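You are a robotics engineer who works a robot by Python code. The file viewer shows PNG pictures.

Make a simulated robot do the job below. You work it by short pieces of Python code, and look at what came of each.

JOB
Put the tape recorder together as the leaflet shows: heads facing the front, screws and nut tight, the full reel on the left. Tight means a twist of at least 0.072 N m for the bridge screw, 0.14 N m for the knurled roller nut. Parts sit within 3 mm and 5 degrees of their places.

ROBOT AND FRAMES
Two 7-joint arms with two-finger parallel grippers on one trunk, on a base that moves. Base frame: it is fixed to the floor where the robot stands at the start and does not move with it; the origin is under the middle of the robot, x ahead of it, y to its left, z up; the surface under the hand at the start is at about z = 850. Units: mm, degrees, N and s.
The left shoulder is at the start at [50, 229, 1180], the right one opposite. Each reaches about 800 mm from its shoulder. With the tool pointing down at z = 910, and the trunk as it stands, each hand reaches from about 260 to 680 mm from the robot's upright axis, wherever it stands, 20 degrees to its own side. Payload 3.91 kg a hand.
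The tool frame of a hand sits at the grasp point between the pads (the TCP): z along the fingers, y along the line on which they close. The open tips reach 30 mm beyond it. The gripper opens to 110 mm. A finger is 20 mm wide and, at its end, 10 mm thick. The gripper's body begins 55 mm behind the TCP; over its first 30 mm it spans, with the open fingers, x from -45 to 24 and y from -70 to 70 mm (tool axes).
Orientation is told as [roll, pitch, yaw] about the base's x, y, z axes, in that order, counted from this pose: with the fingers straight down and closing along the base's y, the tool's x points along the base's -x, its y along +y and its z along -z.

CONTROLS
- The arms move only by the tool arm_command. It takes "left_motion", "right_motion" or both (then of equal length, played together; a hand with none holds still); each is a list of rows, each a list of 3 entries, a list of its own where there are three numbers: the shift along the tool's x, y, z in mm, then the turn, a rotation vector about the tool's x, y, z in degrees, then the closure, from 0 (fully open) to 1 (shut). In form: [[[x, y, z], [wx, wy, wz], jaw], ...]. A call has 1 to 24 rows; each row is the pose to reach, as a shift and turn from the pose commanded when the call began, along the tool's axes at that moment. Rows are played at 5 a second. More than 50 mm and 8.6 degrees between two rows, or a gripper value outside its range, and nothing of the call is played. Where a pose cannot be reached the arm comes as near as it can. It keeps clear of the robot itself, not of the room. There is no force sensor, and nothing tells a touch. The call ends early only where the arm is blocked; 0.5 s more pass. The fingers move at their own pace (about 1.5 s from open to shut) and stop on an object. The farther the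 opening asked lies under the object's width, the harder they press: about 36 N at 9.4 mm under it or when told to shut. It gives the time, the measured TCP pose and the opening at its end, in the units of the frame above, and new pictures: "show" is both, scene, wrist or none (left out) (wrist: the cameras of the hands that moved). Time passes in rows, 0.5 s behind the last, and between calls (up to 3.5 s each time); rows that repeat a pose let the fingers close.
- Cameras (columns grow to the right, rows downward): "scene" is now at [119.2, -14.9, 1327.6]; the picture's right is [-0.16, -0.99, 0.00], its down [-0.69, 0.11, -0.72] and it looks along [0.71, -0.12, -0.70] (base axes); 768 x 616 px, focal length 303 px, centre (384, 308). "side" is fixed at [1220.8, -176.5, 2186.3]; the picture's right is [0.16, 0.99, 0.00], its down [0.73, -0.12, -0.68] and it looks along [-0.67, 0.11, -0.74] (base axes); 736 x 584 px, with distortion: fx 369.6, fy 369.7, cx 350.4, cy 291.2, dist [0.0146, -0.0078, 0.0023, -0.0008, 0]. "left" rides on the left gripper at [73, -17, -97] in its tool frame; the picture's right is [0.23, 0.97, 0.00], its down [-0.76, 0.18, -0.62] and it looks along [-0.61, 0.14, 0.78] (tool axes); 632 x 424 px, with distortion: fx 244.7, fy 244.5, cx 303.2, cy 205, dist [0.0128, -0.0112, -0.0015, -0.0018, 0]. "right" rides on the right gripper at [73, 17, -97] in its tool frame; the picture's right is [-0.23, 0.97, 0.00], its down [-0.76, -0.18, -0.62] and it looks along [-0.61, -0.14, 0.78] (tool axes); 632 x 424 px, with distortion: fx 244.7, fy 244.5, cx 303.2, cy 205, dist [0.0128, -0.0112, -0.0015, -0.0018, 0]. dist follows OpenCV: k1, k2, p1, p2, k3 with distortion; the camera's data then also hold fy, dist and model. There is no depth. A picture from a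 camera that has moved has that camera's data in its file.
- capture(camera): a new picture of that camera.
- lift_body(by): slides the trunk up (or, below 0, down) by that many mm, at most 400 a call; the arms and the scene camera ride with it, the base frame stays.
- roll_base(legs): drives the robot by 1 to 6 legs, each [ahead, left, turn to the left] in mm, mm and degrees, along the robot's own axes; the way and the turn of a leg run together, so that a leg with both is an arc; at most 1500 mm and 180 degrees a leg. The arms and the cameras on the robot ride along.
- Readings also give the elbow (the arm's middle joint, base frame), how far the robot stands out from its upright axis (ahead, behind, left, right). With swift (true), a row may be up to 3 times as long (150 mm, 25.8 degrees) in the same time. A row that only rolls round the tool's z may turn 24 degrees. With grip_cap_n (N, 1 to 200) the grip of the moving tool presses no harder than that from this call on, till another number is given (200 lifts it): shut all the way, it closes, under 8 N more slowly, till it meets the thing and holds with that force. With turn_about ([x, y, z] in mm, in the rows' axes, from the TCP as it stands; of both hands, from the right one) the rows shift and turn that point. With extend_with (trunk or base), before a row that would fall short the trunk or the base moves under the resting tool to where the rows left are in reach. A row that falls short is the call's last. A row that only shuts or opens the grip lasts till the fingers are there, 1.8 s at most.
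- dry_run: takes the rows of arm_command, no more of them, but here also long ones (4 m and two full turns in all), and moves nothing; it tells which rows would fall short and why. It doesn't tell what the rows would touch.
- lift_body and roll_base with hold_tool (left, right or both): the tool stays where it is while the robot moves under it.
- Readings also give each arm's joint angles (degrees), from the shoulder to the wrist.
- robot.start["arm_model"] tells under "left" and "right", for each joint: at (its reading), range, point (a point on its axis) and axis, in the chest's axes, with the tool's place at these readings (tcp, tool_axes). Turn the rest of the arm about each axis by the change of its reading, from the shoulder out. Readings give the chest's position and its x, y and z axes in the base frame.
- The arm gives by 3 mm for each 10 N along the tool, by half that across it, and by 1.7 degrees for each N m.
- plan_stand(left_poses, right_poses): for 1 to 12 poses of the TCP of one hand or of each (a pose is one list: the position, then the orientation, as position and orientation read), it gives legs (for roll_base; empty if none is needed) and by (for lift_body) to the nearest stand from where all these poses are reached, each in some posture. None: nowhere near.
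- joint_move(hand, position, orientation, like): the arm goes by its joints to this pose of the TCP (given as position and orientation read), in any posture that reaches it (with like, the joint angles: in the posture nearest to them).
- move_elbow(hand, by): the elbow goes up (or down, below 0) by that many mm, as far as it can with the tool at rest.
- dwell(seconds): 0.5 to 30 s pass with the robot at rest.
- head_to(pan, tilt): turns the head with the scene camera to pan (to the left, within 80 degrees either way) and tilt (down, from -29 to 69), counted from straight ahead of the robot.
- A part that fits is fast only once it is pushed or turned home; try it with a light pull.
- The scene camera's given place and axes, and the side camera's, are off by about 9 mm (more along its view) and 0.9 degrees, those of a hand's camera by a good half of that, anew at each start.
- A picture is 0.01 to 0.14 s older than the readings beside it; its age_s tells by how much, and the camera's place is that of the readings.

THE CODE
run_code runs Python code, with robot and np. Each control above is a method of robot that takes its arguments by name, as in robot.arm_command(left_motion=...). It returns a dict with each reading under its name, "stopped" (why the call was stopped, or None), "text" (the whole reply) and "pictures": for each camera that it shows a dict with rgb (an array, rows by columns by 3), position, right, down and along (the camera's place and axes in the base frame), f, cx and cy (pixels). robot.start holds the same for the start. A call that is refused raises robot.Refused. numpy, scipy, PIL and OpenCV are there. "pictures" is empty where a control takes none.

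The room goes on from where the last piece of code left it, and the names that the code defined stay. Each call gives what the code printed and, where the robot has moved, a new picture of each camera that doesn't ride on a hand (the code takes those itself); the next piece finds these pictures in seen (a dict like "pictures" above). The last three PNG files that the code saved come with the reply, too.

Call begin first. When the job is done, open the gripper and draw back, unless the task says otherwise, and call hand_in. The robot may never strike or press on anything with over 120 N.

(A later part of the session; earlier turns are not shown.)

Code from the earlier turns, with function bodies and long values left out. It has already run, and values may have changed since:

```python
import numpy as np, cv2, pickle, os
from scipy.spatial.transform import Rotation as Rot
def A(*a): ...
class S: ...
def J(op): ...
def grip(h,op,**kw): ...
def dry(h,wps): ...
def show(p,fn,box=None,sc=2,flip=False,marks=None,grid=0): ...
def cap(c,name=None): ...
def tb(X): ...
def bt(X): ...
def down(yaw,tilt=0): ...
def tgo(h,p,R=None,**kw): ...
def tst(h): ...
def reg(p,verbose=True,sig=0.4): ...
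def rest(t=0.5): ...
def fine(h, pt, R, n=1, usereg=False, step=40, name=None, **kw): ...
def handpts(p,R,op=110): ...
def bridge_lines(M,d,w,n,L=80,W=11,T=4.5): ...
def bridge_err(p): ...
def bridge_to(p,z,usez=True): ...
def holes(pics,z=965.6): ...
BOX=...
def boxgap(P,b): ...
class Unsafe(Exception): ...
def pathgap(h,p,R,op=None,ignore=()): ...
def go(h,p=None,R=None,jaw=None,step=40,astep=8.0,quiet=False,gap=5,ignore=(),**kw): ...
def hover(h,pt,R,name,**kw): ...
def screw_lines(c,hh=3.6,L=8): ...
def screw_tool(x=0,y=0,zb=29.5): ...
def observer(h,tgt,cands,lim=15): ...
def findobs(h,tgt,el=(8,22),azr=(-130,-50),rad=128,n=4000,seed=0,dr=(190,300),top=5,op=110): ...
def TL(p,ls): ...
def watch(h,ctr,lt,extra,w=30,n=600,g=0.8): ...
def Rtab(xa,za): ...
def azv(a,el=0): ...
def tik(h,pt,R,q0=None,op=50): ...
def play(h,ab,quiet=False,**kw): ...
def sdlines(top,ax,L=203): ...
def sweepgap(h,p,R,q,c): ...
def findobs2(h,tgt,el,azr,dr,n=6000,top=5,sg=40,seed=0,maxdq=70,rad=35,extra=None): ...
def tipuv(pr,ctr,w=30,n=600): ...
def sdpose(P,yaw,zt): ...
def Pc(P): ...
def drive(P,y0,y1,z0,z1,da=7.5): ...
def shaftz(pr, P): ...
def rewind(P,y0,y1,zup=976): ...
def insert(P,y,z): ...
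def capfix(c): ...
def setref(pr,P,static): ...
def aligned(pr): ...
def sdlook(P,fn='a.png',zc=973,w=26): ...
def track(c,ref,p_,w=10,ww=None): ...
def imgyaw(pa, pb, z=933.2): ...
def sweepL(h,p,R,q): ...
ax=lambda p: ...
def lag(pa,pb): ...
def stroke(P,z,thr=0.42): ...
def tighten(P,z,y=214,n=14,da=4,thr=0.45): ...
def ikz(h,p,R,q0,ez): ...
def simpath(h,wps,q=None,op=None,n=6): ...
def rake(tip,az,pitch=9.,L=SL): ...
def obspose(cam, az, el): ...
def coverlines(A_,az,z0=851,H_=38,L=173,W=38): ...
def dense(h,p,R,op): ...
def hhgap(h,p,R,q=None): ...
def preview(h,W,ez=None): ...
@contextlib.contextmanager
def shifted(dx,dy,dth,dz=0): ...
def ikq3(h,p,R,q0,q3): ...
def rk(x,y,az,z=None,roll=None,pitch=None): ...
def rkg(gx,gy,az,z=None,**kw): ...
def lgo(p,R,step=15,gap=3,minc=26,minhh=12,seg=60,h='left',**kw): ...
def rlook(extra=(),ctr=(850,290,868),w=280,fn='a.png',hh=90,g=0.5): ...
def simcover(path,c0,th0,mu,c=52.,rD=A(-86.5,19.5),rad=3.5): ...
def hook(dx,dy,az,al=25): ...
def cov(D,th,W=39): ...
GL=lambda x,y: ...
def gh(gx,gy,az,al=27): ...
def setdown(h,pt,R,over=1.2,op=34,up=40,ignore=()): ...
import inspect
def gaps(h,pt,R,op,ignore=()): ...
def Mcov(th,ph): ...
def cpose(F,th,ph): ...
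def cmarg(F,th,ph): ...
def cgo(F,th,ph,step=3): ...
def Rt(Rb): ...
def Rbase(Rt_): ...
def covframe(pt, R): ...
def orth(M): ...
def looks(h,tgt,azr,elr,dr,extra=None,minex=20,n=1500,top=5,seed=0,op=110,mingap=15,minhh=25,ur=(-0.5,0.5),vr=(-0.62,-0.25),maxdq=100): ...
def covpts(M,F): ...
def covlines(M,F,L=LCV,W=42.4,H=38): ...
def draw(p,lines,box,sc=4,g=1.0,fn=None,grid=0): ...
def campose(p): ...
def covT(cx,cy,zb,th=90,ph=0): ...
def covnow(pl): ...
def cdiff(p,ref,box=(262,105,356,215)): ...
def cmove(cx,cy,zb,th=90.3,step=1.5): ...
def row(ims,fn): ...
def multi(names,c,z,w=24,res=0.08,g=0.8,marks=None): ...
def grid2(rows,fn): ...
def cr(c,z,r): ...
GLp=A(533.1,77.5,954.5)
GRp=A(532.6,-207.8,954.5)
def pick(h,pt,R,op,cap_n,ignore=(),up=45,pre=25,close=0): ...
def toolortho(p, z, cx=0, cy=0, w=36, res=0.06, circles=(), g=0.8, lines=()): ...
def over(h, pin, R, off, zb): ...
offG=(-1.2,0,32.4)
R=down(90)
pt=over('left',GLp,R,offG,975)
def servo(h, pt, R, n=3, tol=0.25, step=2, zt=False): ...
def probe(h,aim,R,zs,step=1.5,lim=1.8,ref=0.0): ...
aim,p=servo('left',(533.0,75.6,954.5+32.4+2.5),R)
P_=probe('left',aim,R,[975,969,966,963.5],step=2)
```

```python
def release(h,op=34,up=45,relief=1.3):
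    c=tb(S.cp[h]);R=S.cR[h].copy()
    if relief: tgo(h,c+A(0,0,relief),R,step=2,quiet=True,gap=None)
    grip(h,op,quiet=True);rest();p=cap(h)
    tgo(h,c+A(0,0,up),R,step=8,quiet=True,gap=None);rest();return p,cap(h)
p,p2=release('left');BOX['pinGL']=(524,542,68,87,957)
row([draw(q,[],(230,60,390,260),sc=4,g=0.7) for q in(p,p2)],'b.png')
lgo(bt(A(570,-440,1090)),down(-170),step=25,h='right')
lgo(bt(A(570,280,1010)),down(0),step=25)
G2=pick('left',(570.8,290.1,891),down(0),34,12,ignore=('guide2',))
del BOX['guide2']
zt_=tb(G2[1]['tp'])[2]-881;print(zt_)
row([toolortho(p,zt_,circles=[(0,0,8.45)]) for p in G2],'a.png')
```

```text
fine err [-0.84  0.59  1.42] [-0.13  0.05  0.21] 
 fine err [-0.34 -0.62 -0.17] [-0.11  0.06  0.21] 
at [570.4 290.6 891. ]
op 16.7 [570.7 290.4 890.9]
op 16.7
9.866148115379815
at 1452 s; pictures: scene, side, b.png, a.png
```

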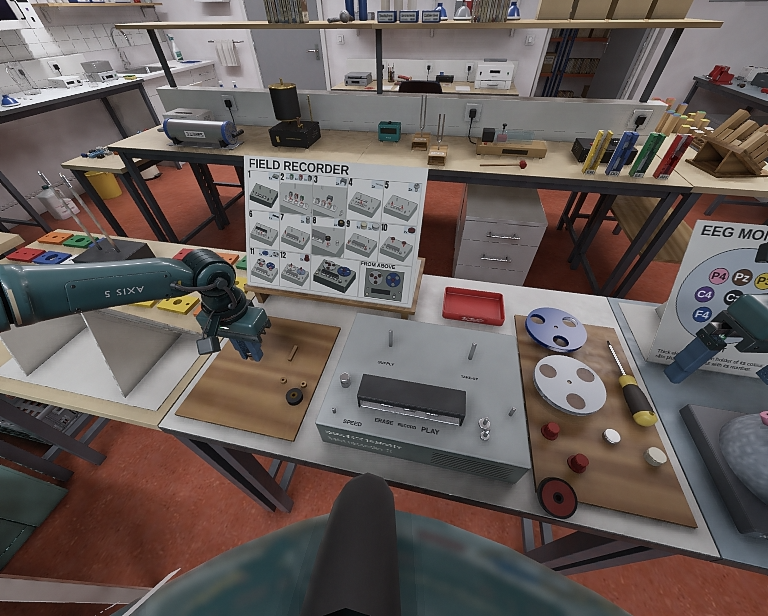

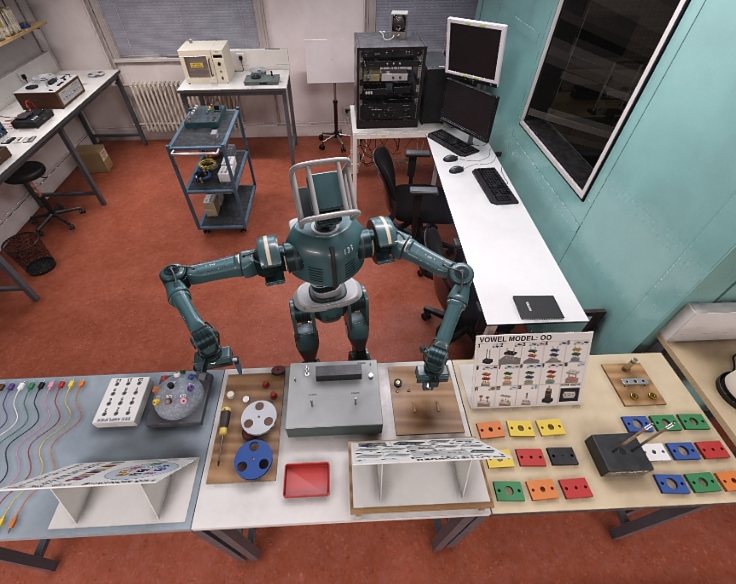

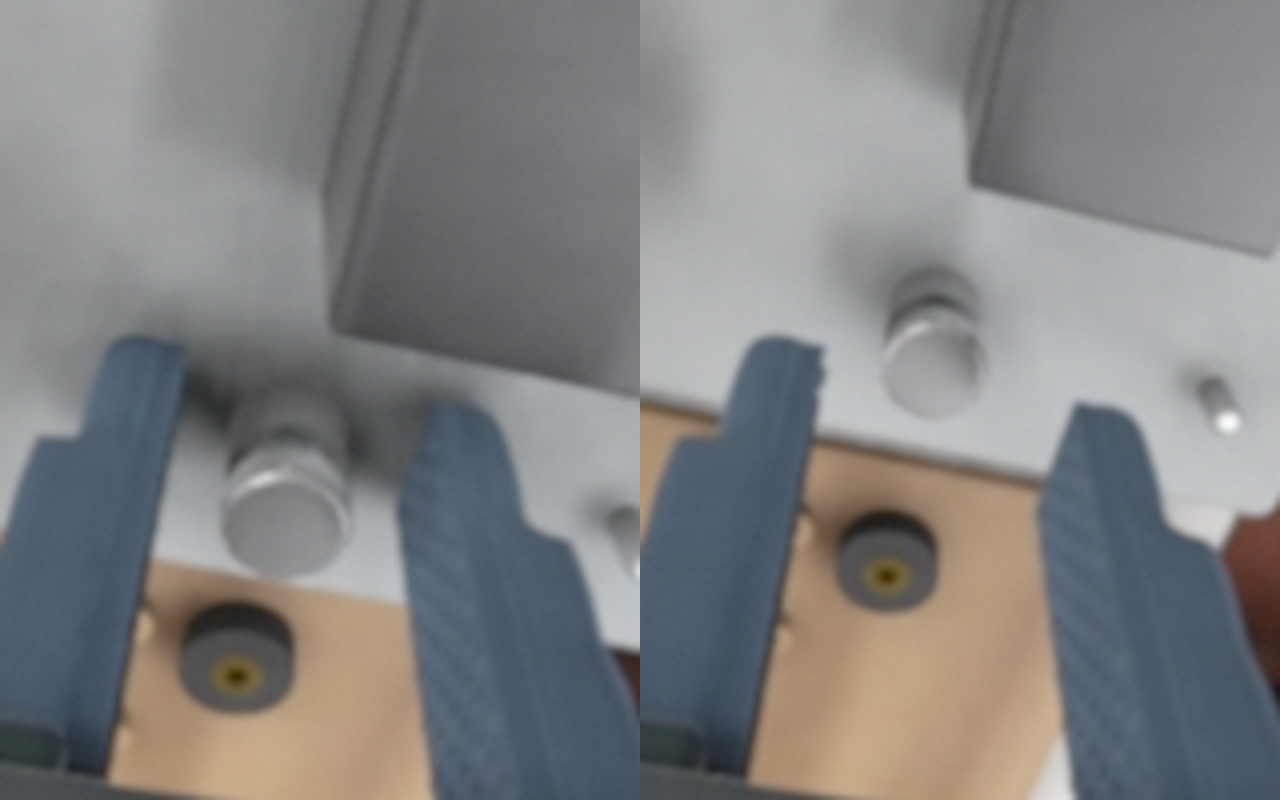

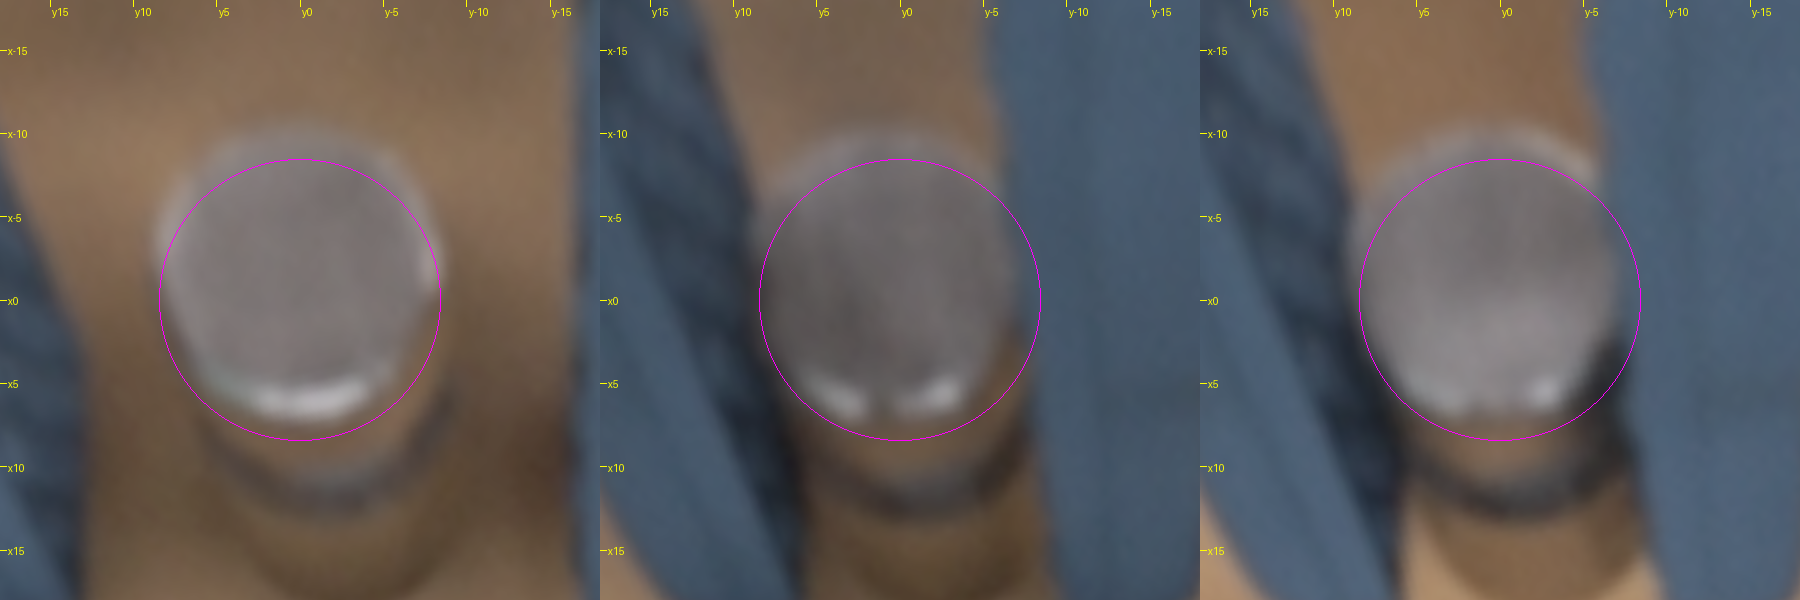

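```python
offG=(-1.8,0.4,32.9);R=down(90)
lgo(bt(A(560,270,1030)),down(0),step=20)
lgo(bt(A(545,0,1040)),R,step=25)
pt=over('left',GRp,R,offG,977);lgo(bt(pt+A(0,0,20)),R,step=25);fine('left',pt,R,n=1,step=5);tst('left')
p=cap('left','g2h');print(tb(p['tp']),pt)
row([toolortho(p,9.9,circles=[(-1.8,0.4,8.45)]),multi([p],GRp,954.5,w=36,res=0.06,marks=[cr(GRp,954.5,3)])[0]],'a.png');show(p,'b.png',sc=2)
```

```text
Traceback (most recent call last):
  File "code236", line 4, in <module>
    pt=over('left',GRp,R,offG,977);lgo(bt(pt+A(0,0,20)),R,step=25);fine('left',pt,R,n=1,step=5);tst('left')
                                   ~~~^^^^^^^^^^^^^^^^^^^^^^^^^^^^
  File "code166", line 11, in lgo
    if e>1 or c[0]<15 or hh<minhh: raise Unsafe(f'{tb(pi)} e {e:.1f} clr {c} hh {hh}')
                                   ^^^^^^^^^^^^^^^^^^^^^^^^^^^^^^^^^^^^^^^^^^^^^^^^^^^
Unsafe: [ 533.  -209.6 1029.9] e 3.2 clr (99, 99) hh 50
at 1464 s; pictures: scene, side
```

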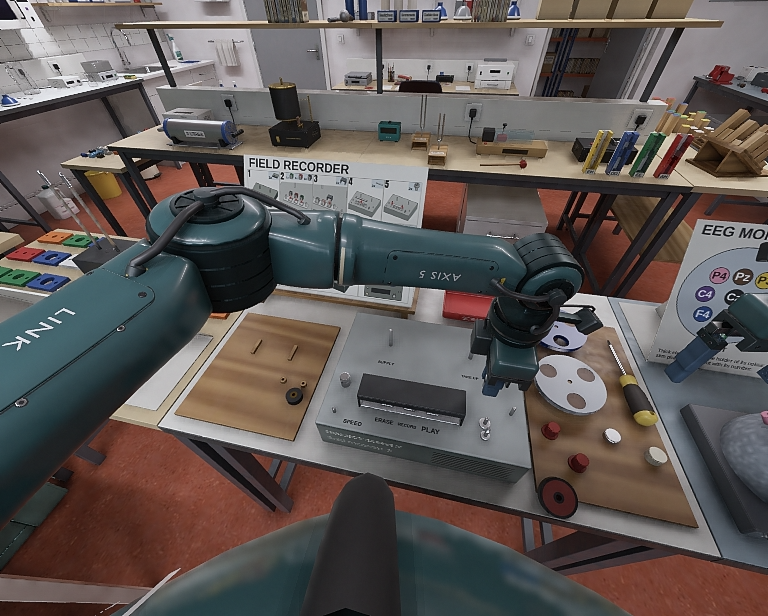

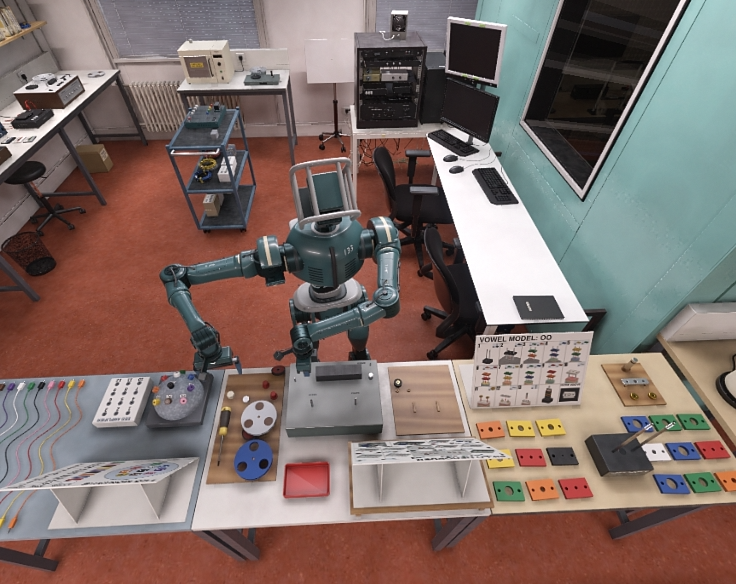

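```python
tst('left');print([j['range'] for j in robot.start['arm_model']['left']['joints']] if 'joints' in robot.start['arm_model']['left'] else robot.start['arm_model']['left'])
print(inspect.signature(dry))
def dryrun(h,wps):
    p0,R0=S.cp[h],S.cR[h];rows=[[list(map(float,R0.T@(bt(A(*p))-p0))),list(map(float,Rot.from_matrix(R0.T@R).as_rotvec(degrees=True))),float(S.jaw[h])] for p,R in wps]
    return robot.dry_run(**{h+'_motion':rows})['text']
print(dryrun('left',[(pt+A(0,0,20),R),(pt,R),(pt-A(0,0,45),R)]))
```

```text
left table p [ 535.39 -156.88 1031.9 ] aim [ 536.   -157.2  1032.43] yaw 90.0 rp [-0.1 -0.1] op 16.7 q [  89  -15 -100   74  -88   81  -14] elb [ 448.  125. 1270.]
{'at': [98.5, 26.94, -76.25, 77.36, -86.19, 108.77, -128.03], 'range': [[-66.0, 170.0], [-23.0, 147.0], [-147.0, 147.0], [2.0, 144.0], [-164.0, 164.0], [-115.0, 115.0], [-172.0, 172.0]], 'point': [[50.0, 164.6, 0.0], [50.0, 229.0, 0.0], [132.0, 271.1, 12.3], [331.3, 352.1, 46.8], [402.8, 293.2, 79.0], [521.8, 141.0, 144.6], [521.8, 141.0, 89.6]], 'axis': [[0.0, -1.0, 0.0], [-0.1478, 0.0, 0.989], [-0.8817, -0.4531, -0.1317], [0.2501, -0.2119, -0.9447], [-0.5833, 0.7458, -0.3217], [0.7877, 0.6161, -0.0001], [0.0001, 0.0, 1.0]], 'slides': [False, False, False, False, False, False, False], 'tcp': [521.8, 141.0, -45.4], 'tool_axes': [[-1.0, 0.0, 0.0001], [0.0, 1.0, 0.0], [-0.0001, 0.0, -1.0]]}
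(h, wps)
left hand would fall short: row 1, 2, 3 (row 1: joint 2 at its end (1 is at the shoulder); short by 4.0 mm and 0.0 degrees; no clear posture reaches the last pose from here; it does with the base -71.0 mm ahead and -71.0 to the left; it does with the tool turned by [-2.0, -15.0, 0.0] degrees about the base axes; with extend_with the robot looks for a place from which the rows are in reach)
at 1464 s; pictures: scene, side
```

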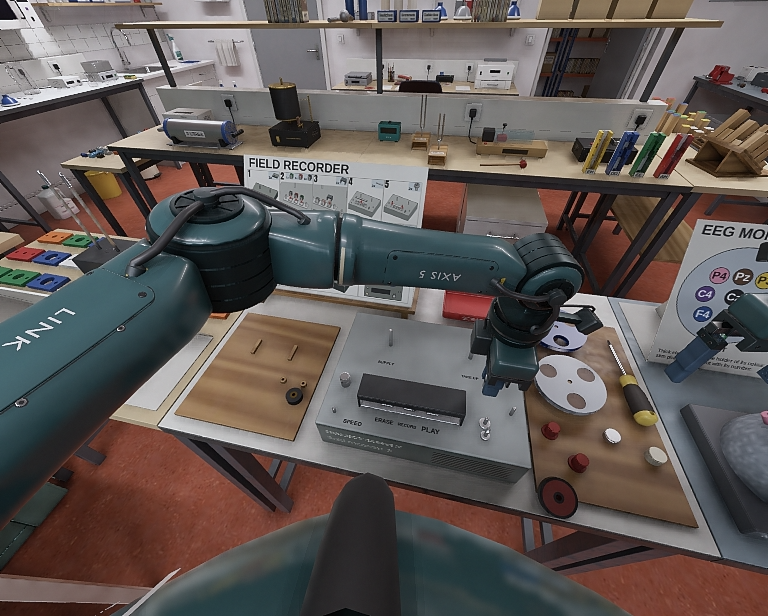

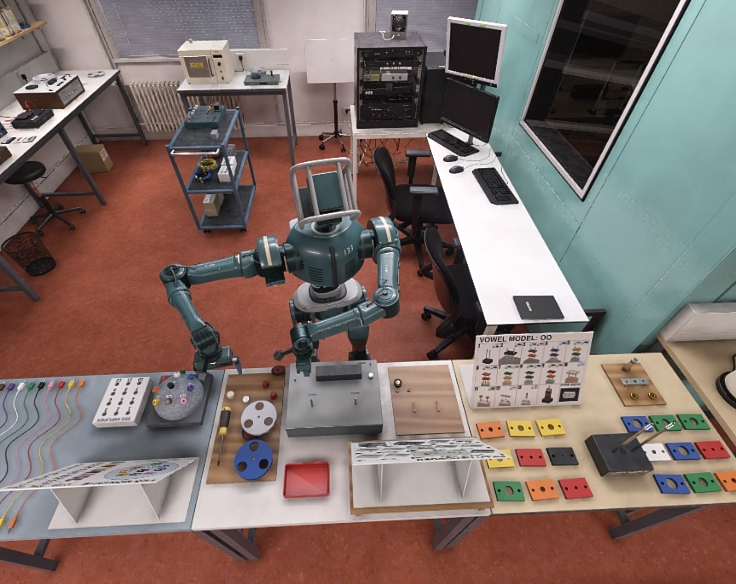

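```python
lgo(bt(A(590,-70,1010)),R,step=20)
pa,pb=setdown('left',(590,-70,933.2+32.9),R,over=1.5,op=34,up=50)
row([draw(q,[],(230,60,390,260),sc=4,g=0.7) for q in(pa,pb)],'b.png')
gpos=tb(pb['tp']+pb['tR']@A(-1.8,0.2,9.9));print(gpos)
BOX['guide2']=(581,599,-78,-59,957)
lgo(bt(A(560,100,1050)),down(40),step=25)
lgo(bt(A(524,189,960)),down(0),step=25,jaw=J(50));rest();p=cap('left','rol0')
row(multi([p],(524,189),870,w=60,res=0.08,marks=[cr((524,189),870,16)]),'a.png')
```

```text
fine err [-0.71 -0.35 -0.96] [ 0.15 -0.04 -0.17] 
 fine err [-0.68 -0.31 -0.89] [ 0.15 -0.04 -0.17] 
down err [ 0.9   0.2  -0.16]
[591.03 -67.92 952.84]
at 1481 s; pictures: scene, side, b.png, a.png
```

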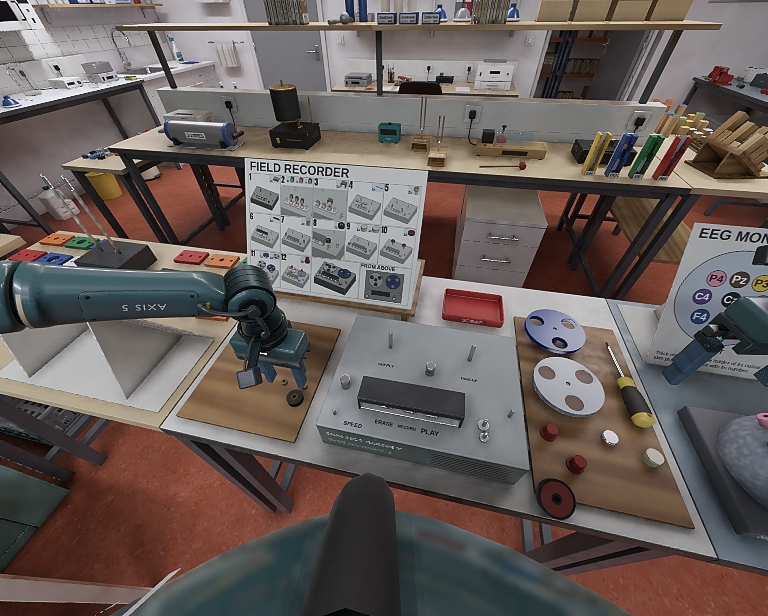

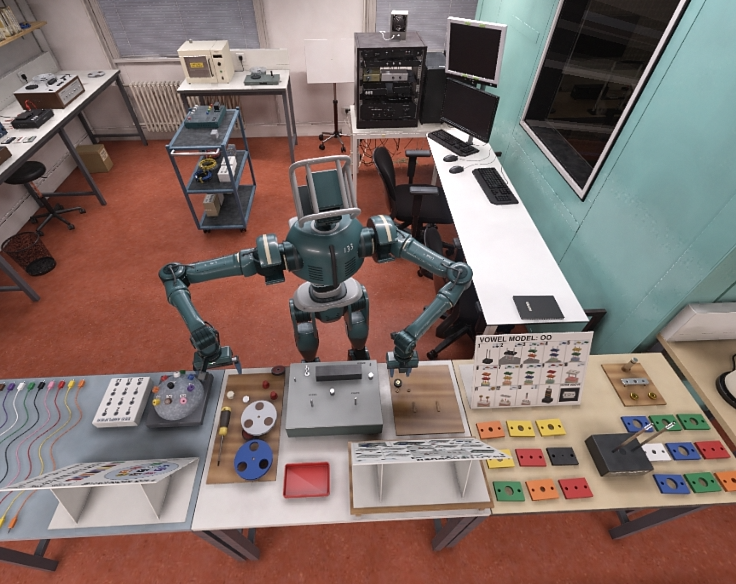

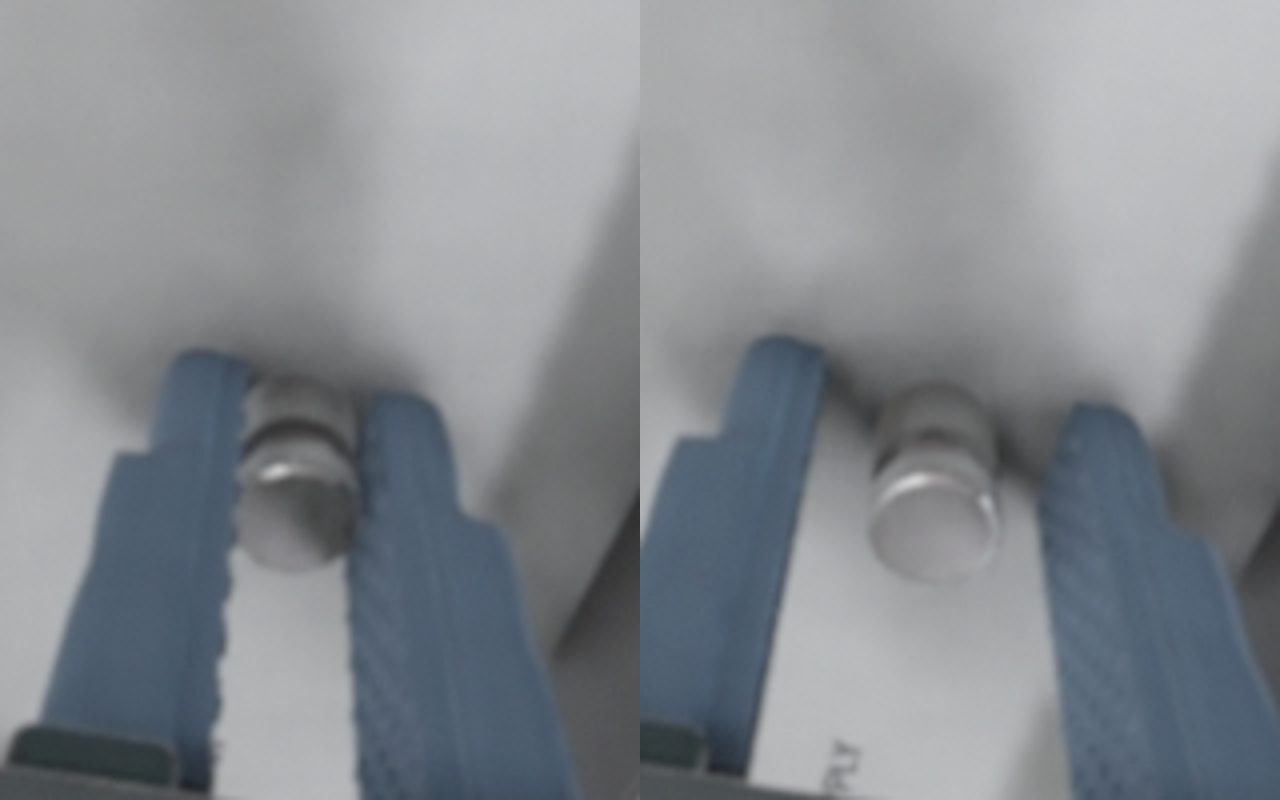

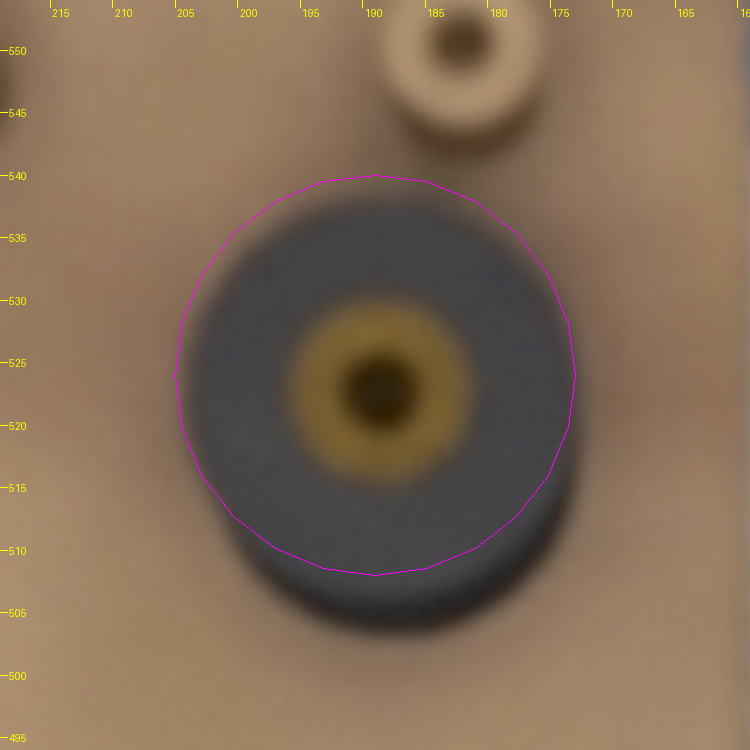

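```python
R=down(-90)
lgo(bt(A(580,-250,1070)),down(-130),step=25,h='right',jaw=J(34))
lgo(bt(A(591,-68,1020)),R,step=25,h='right');rest();tst('right')
p=cap('right','g2d');print(reg(p))
row(multi([p],(591,-68),956.2,w=40,marks=[cr((591,-68),956.2,8.45)]),'a.png');show(p,'b.png',sc=2)
```

```text
right table p [ 592.26  -67.91 1021.4 ] aim [ 591.  -68. 1020.] yaw -90.2 rp [ 0.  -0.2] op 33.8 q [ 80  29 -91  99 -99  86  -7] elb [ 534. -362. 1237.]
reg ['TAKEUP'] shift [-0.24  0.17 -0.11] px 0.02
[-0.22  0.2  -0.11  0.    0.   -0.  ]
at 1491 s; pictures: scene, side, a.png, b.png
```

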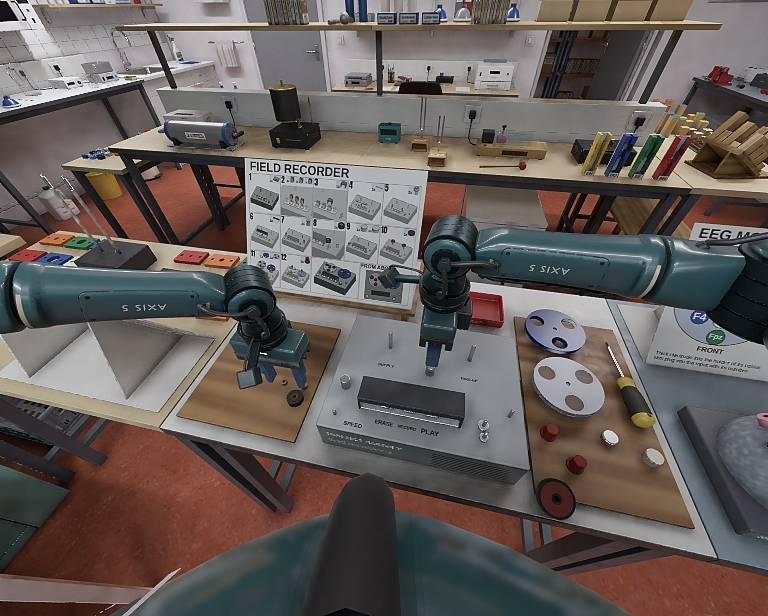

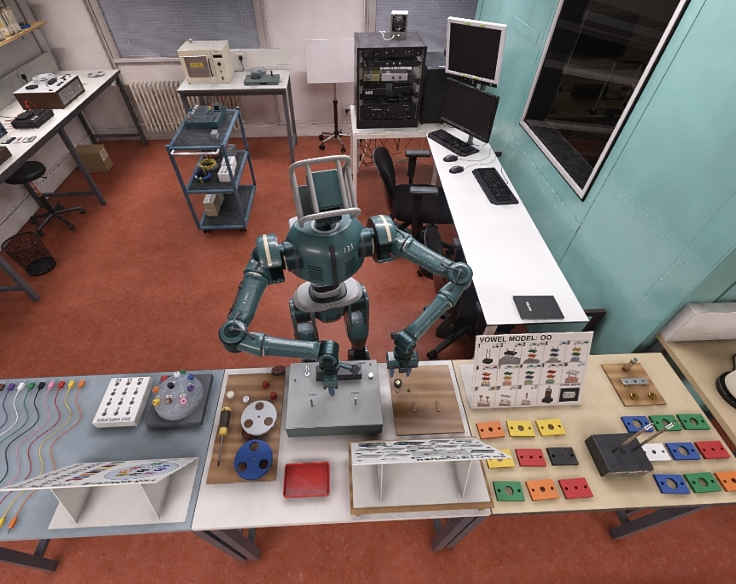

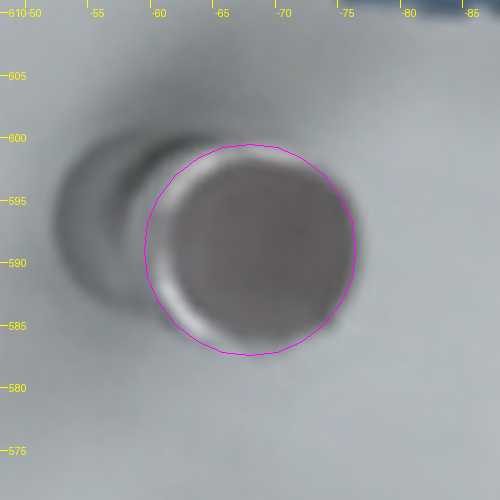

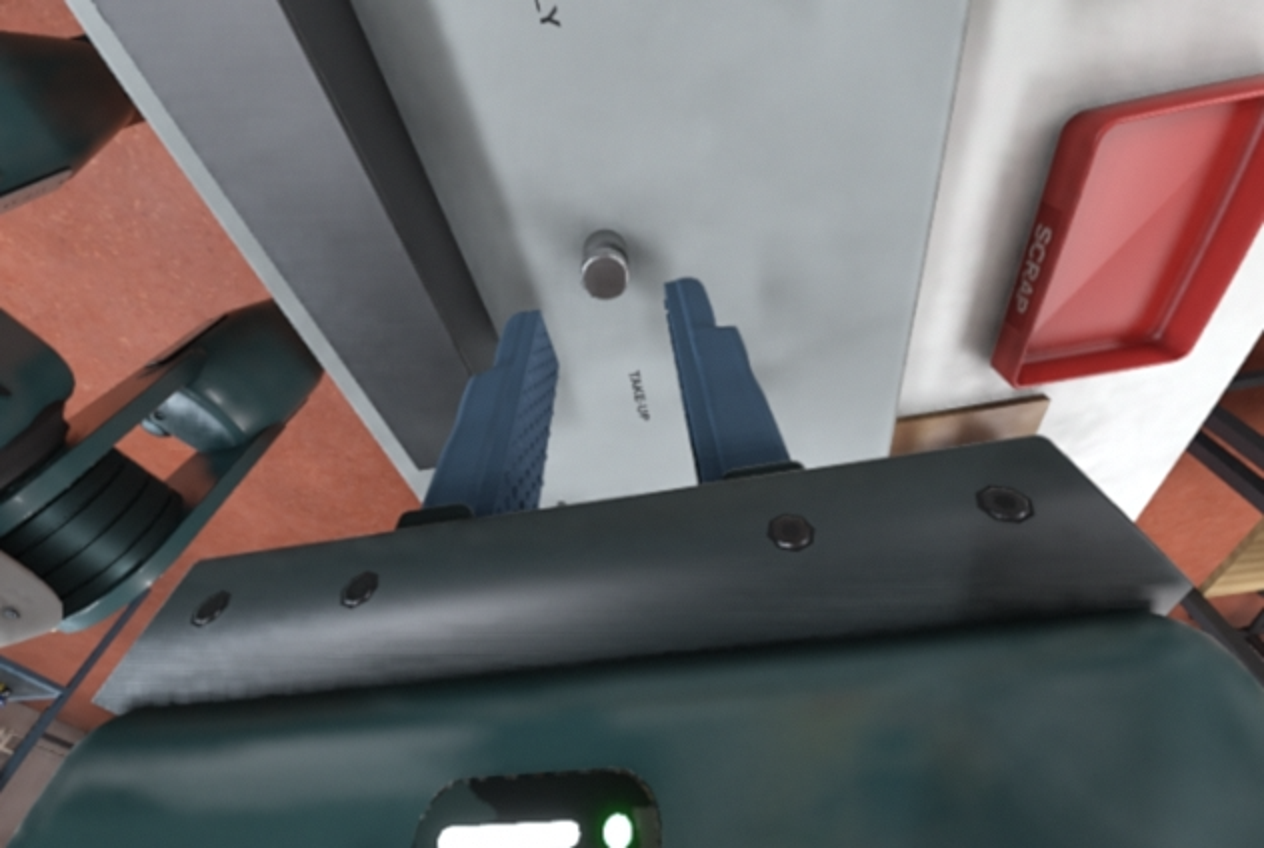

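```python
G3=pick('right',(591.1,-68.2,966.2),R,34,12,ignore=('guide2',),up=50)
del BOX['guide2']
zt_=tb(G3[1]['tp'])[2]-956.2;print(zt_)
row([toolortho(p,zt_,circles=[(0,0,8.45)]) for p in G3],'a.png')
offG=(0,0,zt_+23)
pt=over('right',GRp,R,offG,977);lgo(bt(pt+A(0,0,8)),R,step=20,h='right');fine('right',pt,R,n=1,step=5);tst('right')
p=cap('right','g2h');print(tb(p['tp']),pt)
row([toolortho(p,zt_,circles=[(0,0,8.45)]),multi([p],GRp,954.5,w=36,res=0.06,marks=[cr(GRp,954.5,3)])[0]],'b.png')
```

```text
fine err [ 1.09  0.22 -0.34] [-0.2   0.03 -0.23] 
 fine err [ 0.14 -0.67  1.13] [-0.21  0.04 -0.28] 
at [590.9 -67.3 965.9]
op 16.7 [591.2 -68.3 965.4]
op 16.7
9.23861686529176
 fine err [-0.05 -0.26  0.42] [0.05 0.07 0.02] 
right table p [ 532.56 -208.23 1009.3 ] aim [ 532.6  -207.8  1009.24] yaw -90.0 rp [-0.1  0.1] op 16.7 q [  78   58  -94  125 -104   82   -9] elb [ 465. -499. 1246.]
[ 532.55 -208.06 1009.66] [ 532.6  -207.8  1009.24]
at 1505 s; pictures: scene, side, a.png, b.png
```

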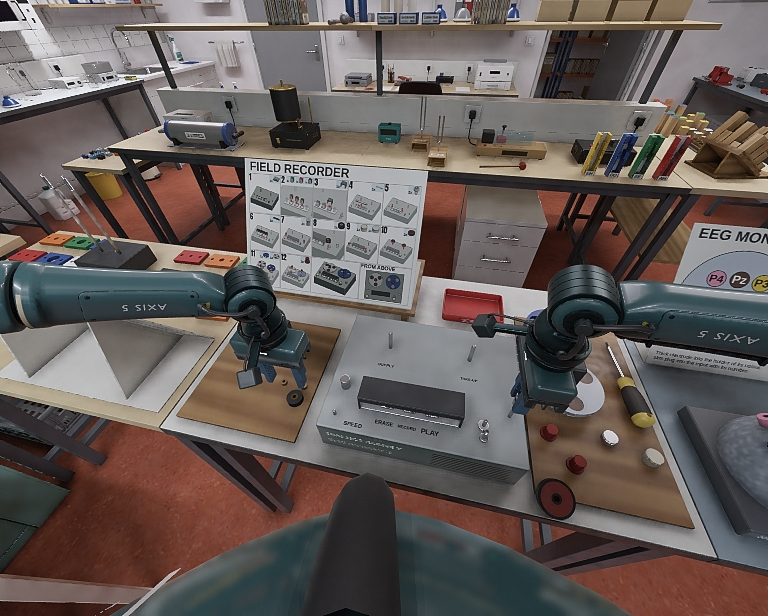

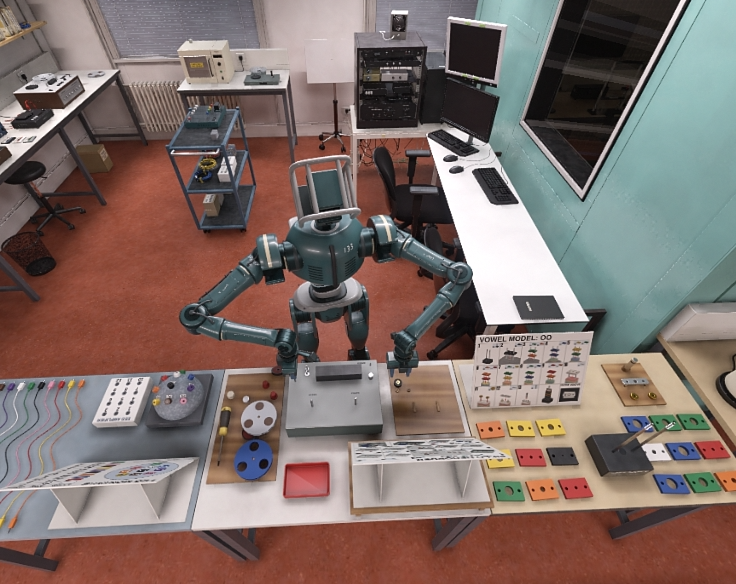

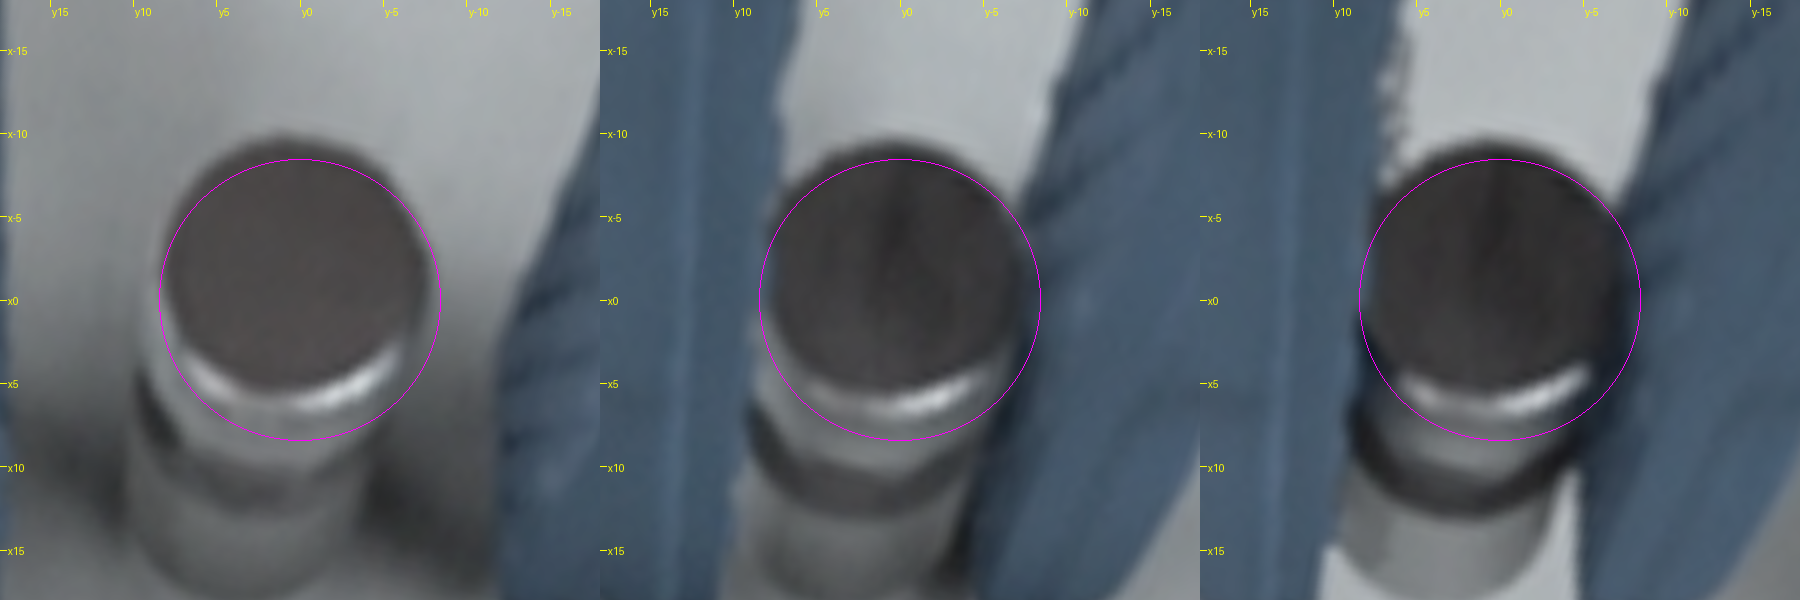

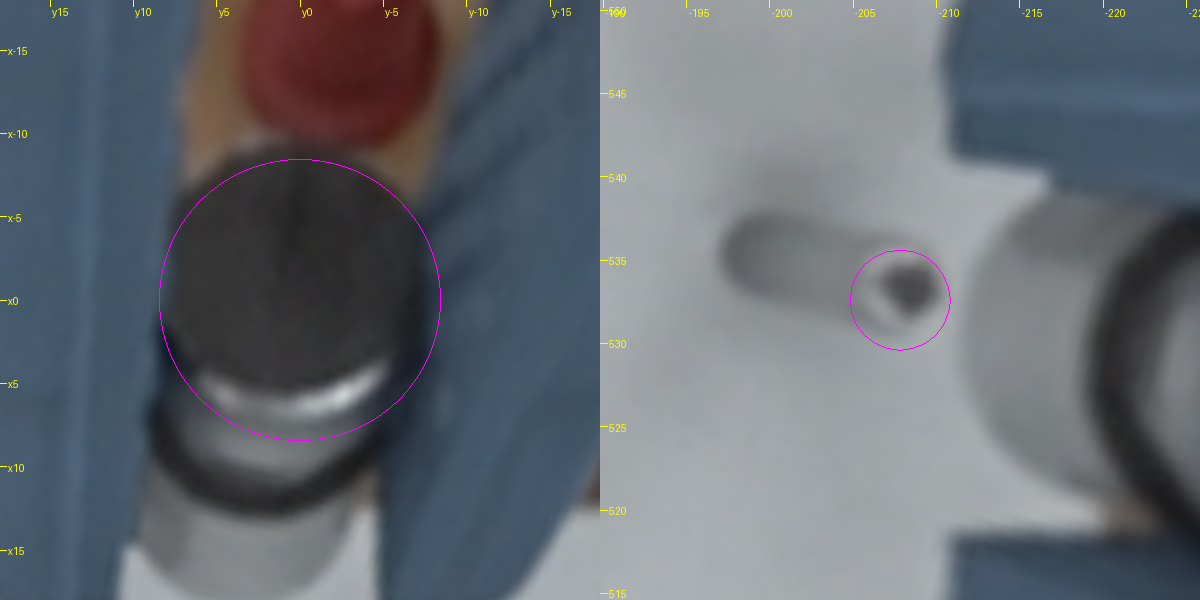

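```python
aim,p=servo('right',(533.0,-206.8,954.5+32.2+2.5),R,n=2,tol=0.4)
P_=probe('right',aim,R,[984.5,981.5])
row([toolortho(q,9.24,cx=5,circles=[(-1.5,0.2,8.45)]) for q in [p]+P_],'a.png')
```

```text
servo [ 0.91 -0.48  0.62] aim off [0.5  0.53 0.  ]
 z 984.5 meas [ 533.43 -205.73  987.07] dz 2.57 op 16.7
at 1511 s; pictures: scene, side, a.png
```

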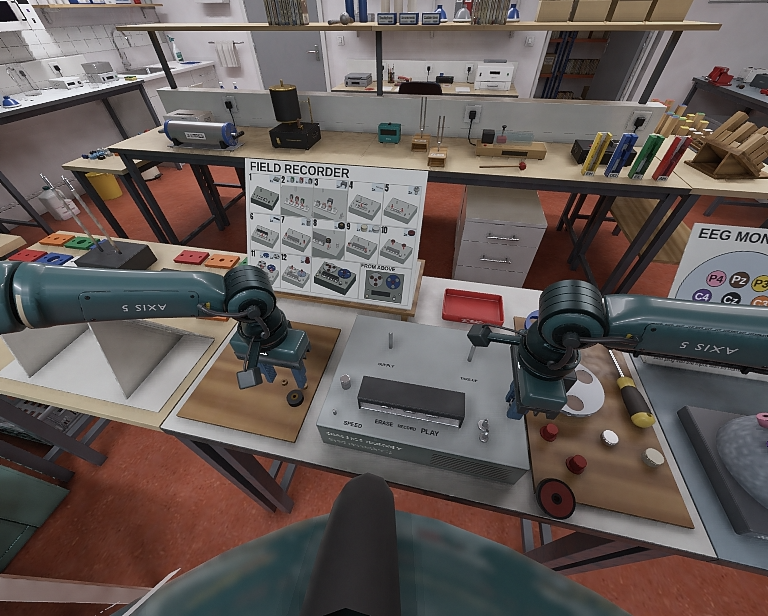

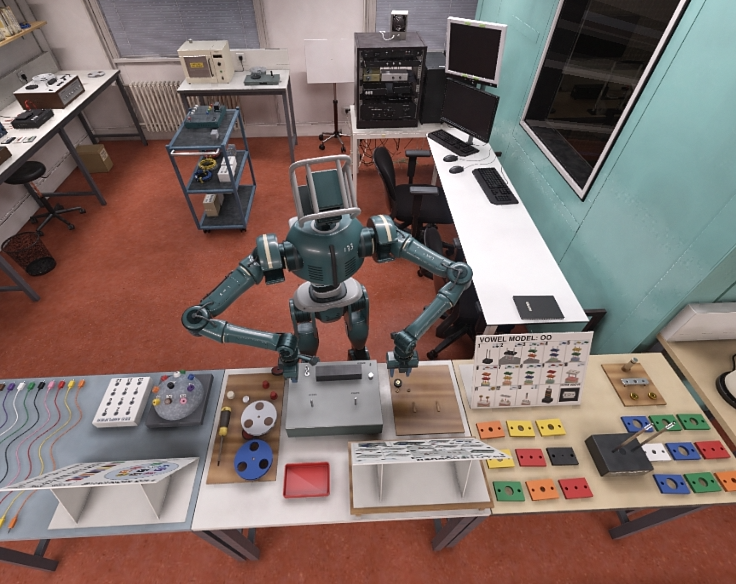

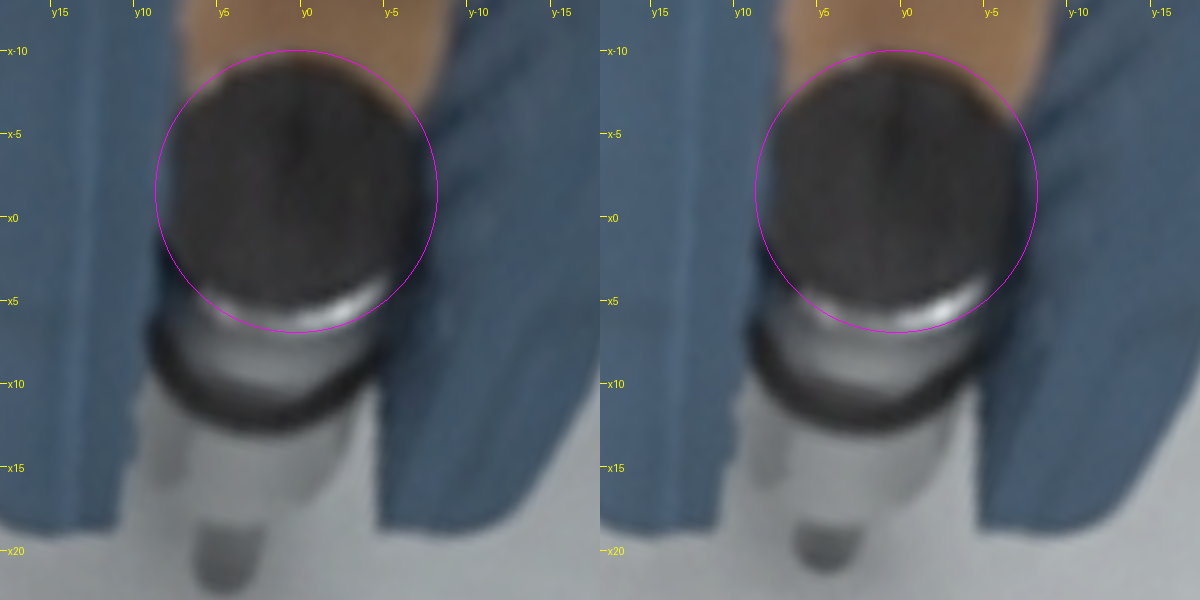

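```python
tgo('right',A(aim[0],aim[1],988.5),R,step=2,quiet=True,gap=None)
aim=A(533.0,-207.3,988.5);tgo('right',aim,R,step=1,quiet=True,gap=None);rest();print(tb(cap('right')['tp']))
P_=probe('right',aim,R,[984.5,981.5],step=1)
row([toolortho(q,9.24,cx=5,circles=[(-1.5,0.2,8.45)]) for q in P_],'a.png')
```

```text
[ 532.62 -206.66  988.92]
 z 984.5 meas [ 532.18 -206.39  985.06] dz 0.56 op 16.7
 z 981.5 meas [ 532.43 -206.93  982.63] dz 1.13 op 16.7
at 1516 s; pictures: scene, side, a.png
```

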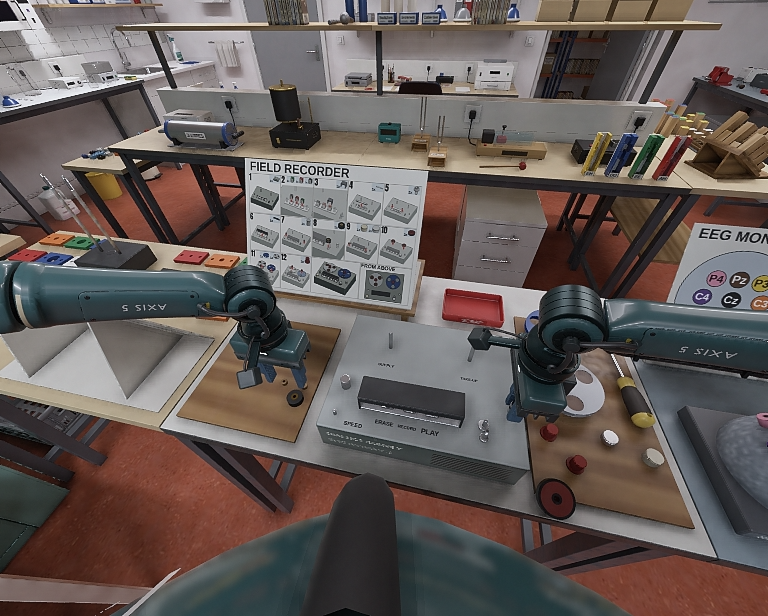

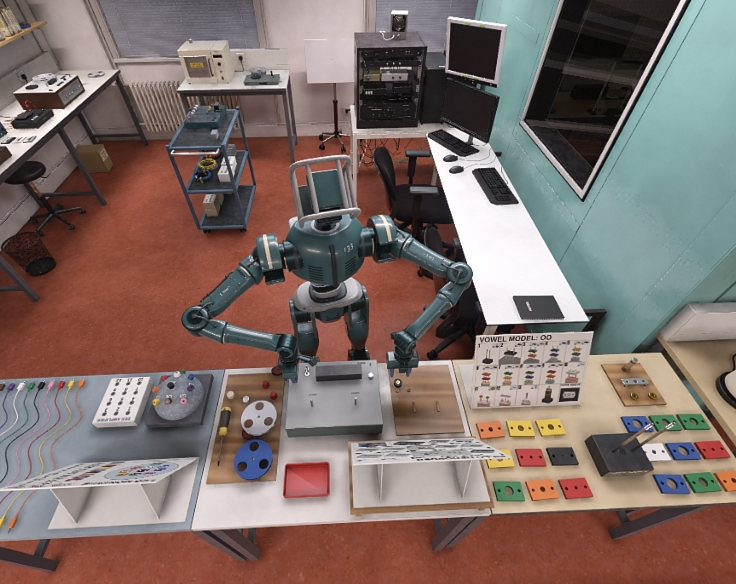

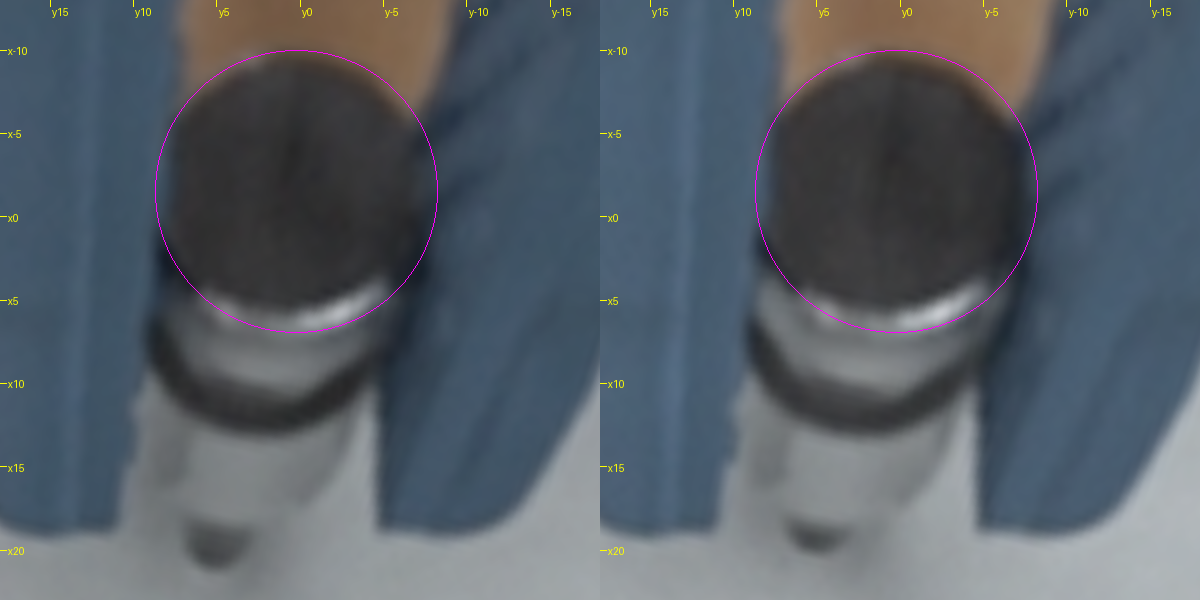

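```python
aim=A(532.8,-207.2,0)
P_=probe('right',aim,R,[975,969,966,963.3],step=2,lim=2.2)
if tb(P_[-1]['tp'])[2]<967:
    p,p2=release('right');BOX['pinGR']=(524,542,-217,-199,957)
    row([draw(q,[],(220,60,380,260),sc=4,g=0.7) for q in(P_[-1],p,p2)],'b.png')
```

```text
z 975 meas [ 532.27 -207.1   975.83] dz 0.83 op 16.7
 z 969 meas [ 532.3  -207.08  969.78] dz 0.78 op 16.7
 z 966 meas [ 532.08 -206.61  966.94] dz 0.94 op 16.7
 z 963.3 meas [ 531.84 -206.66  965.98] dz 2.68 op 16.7
at 1525 s; pictures: scene, side, b.png
```

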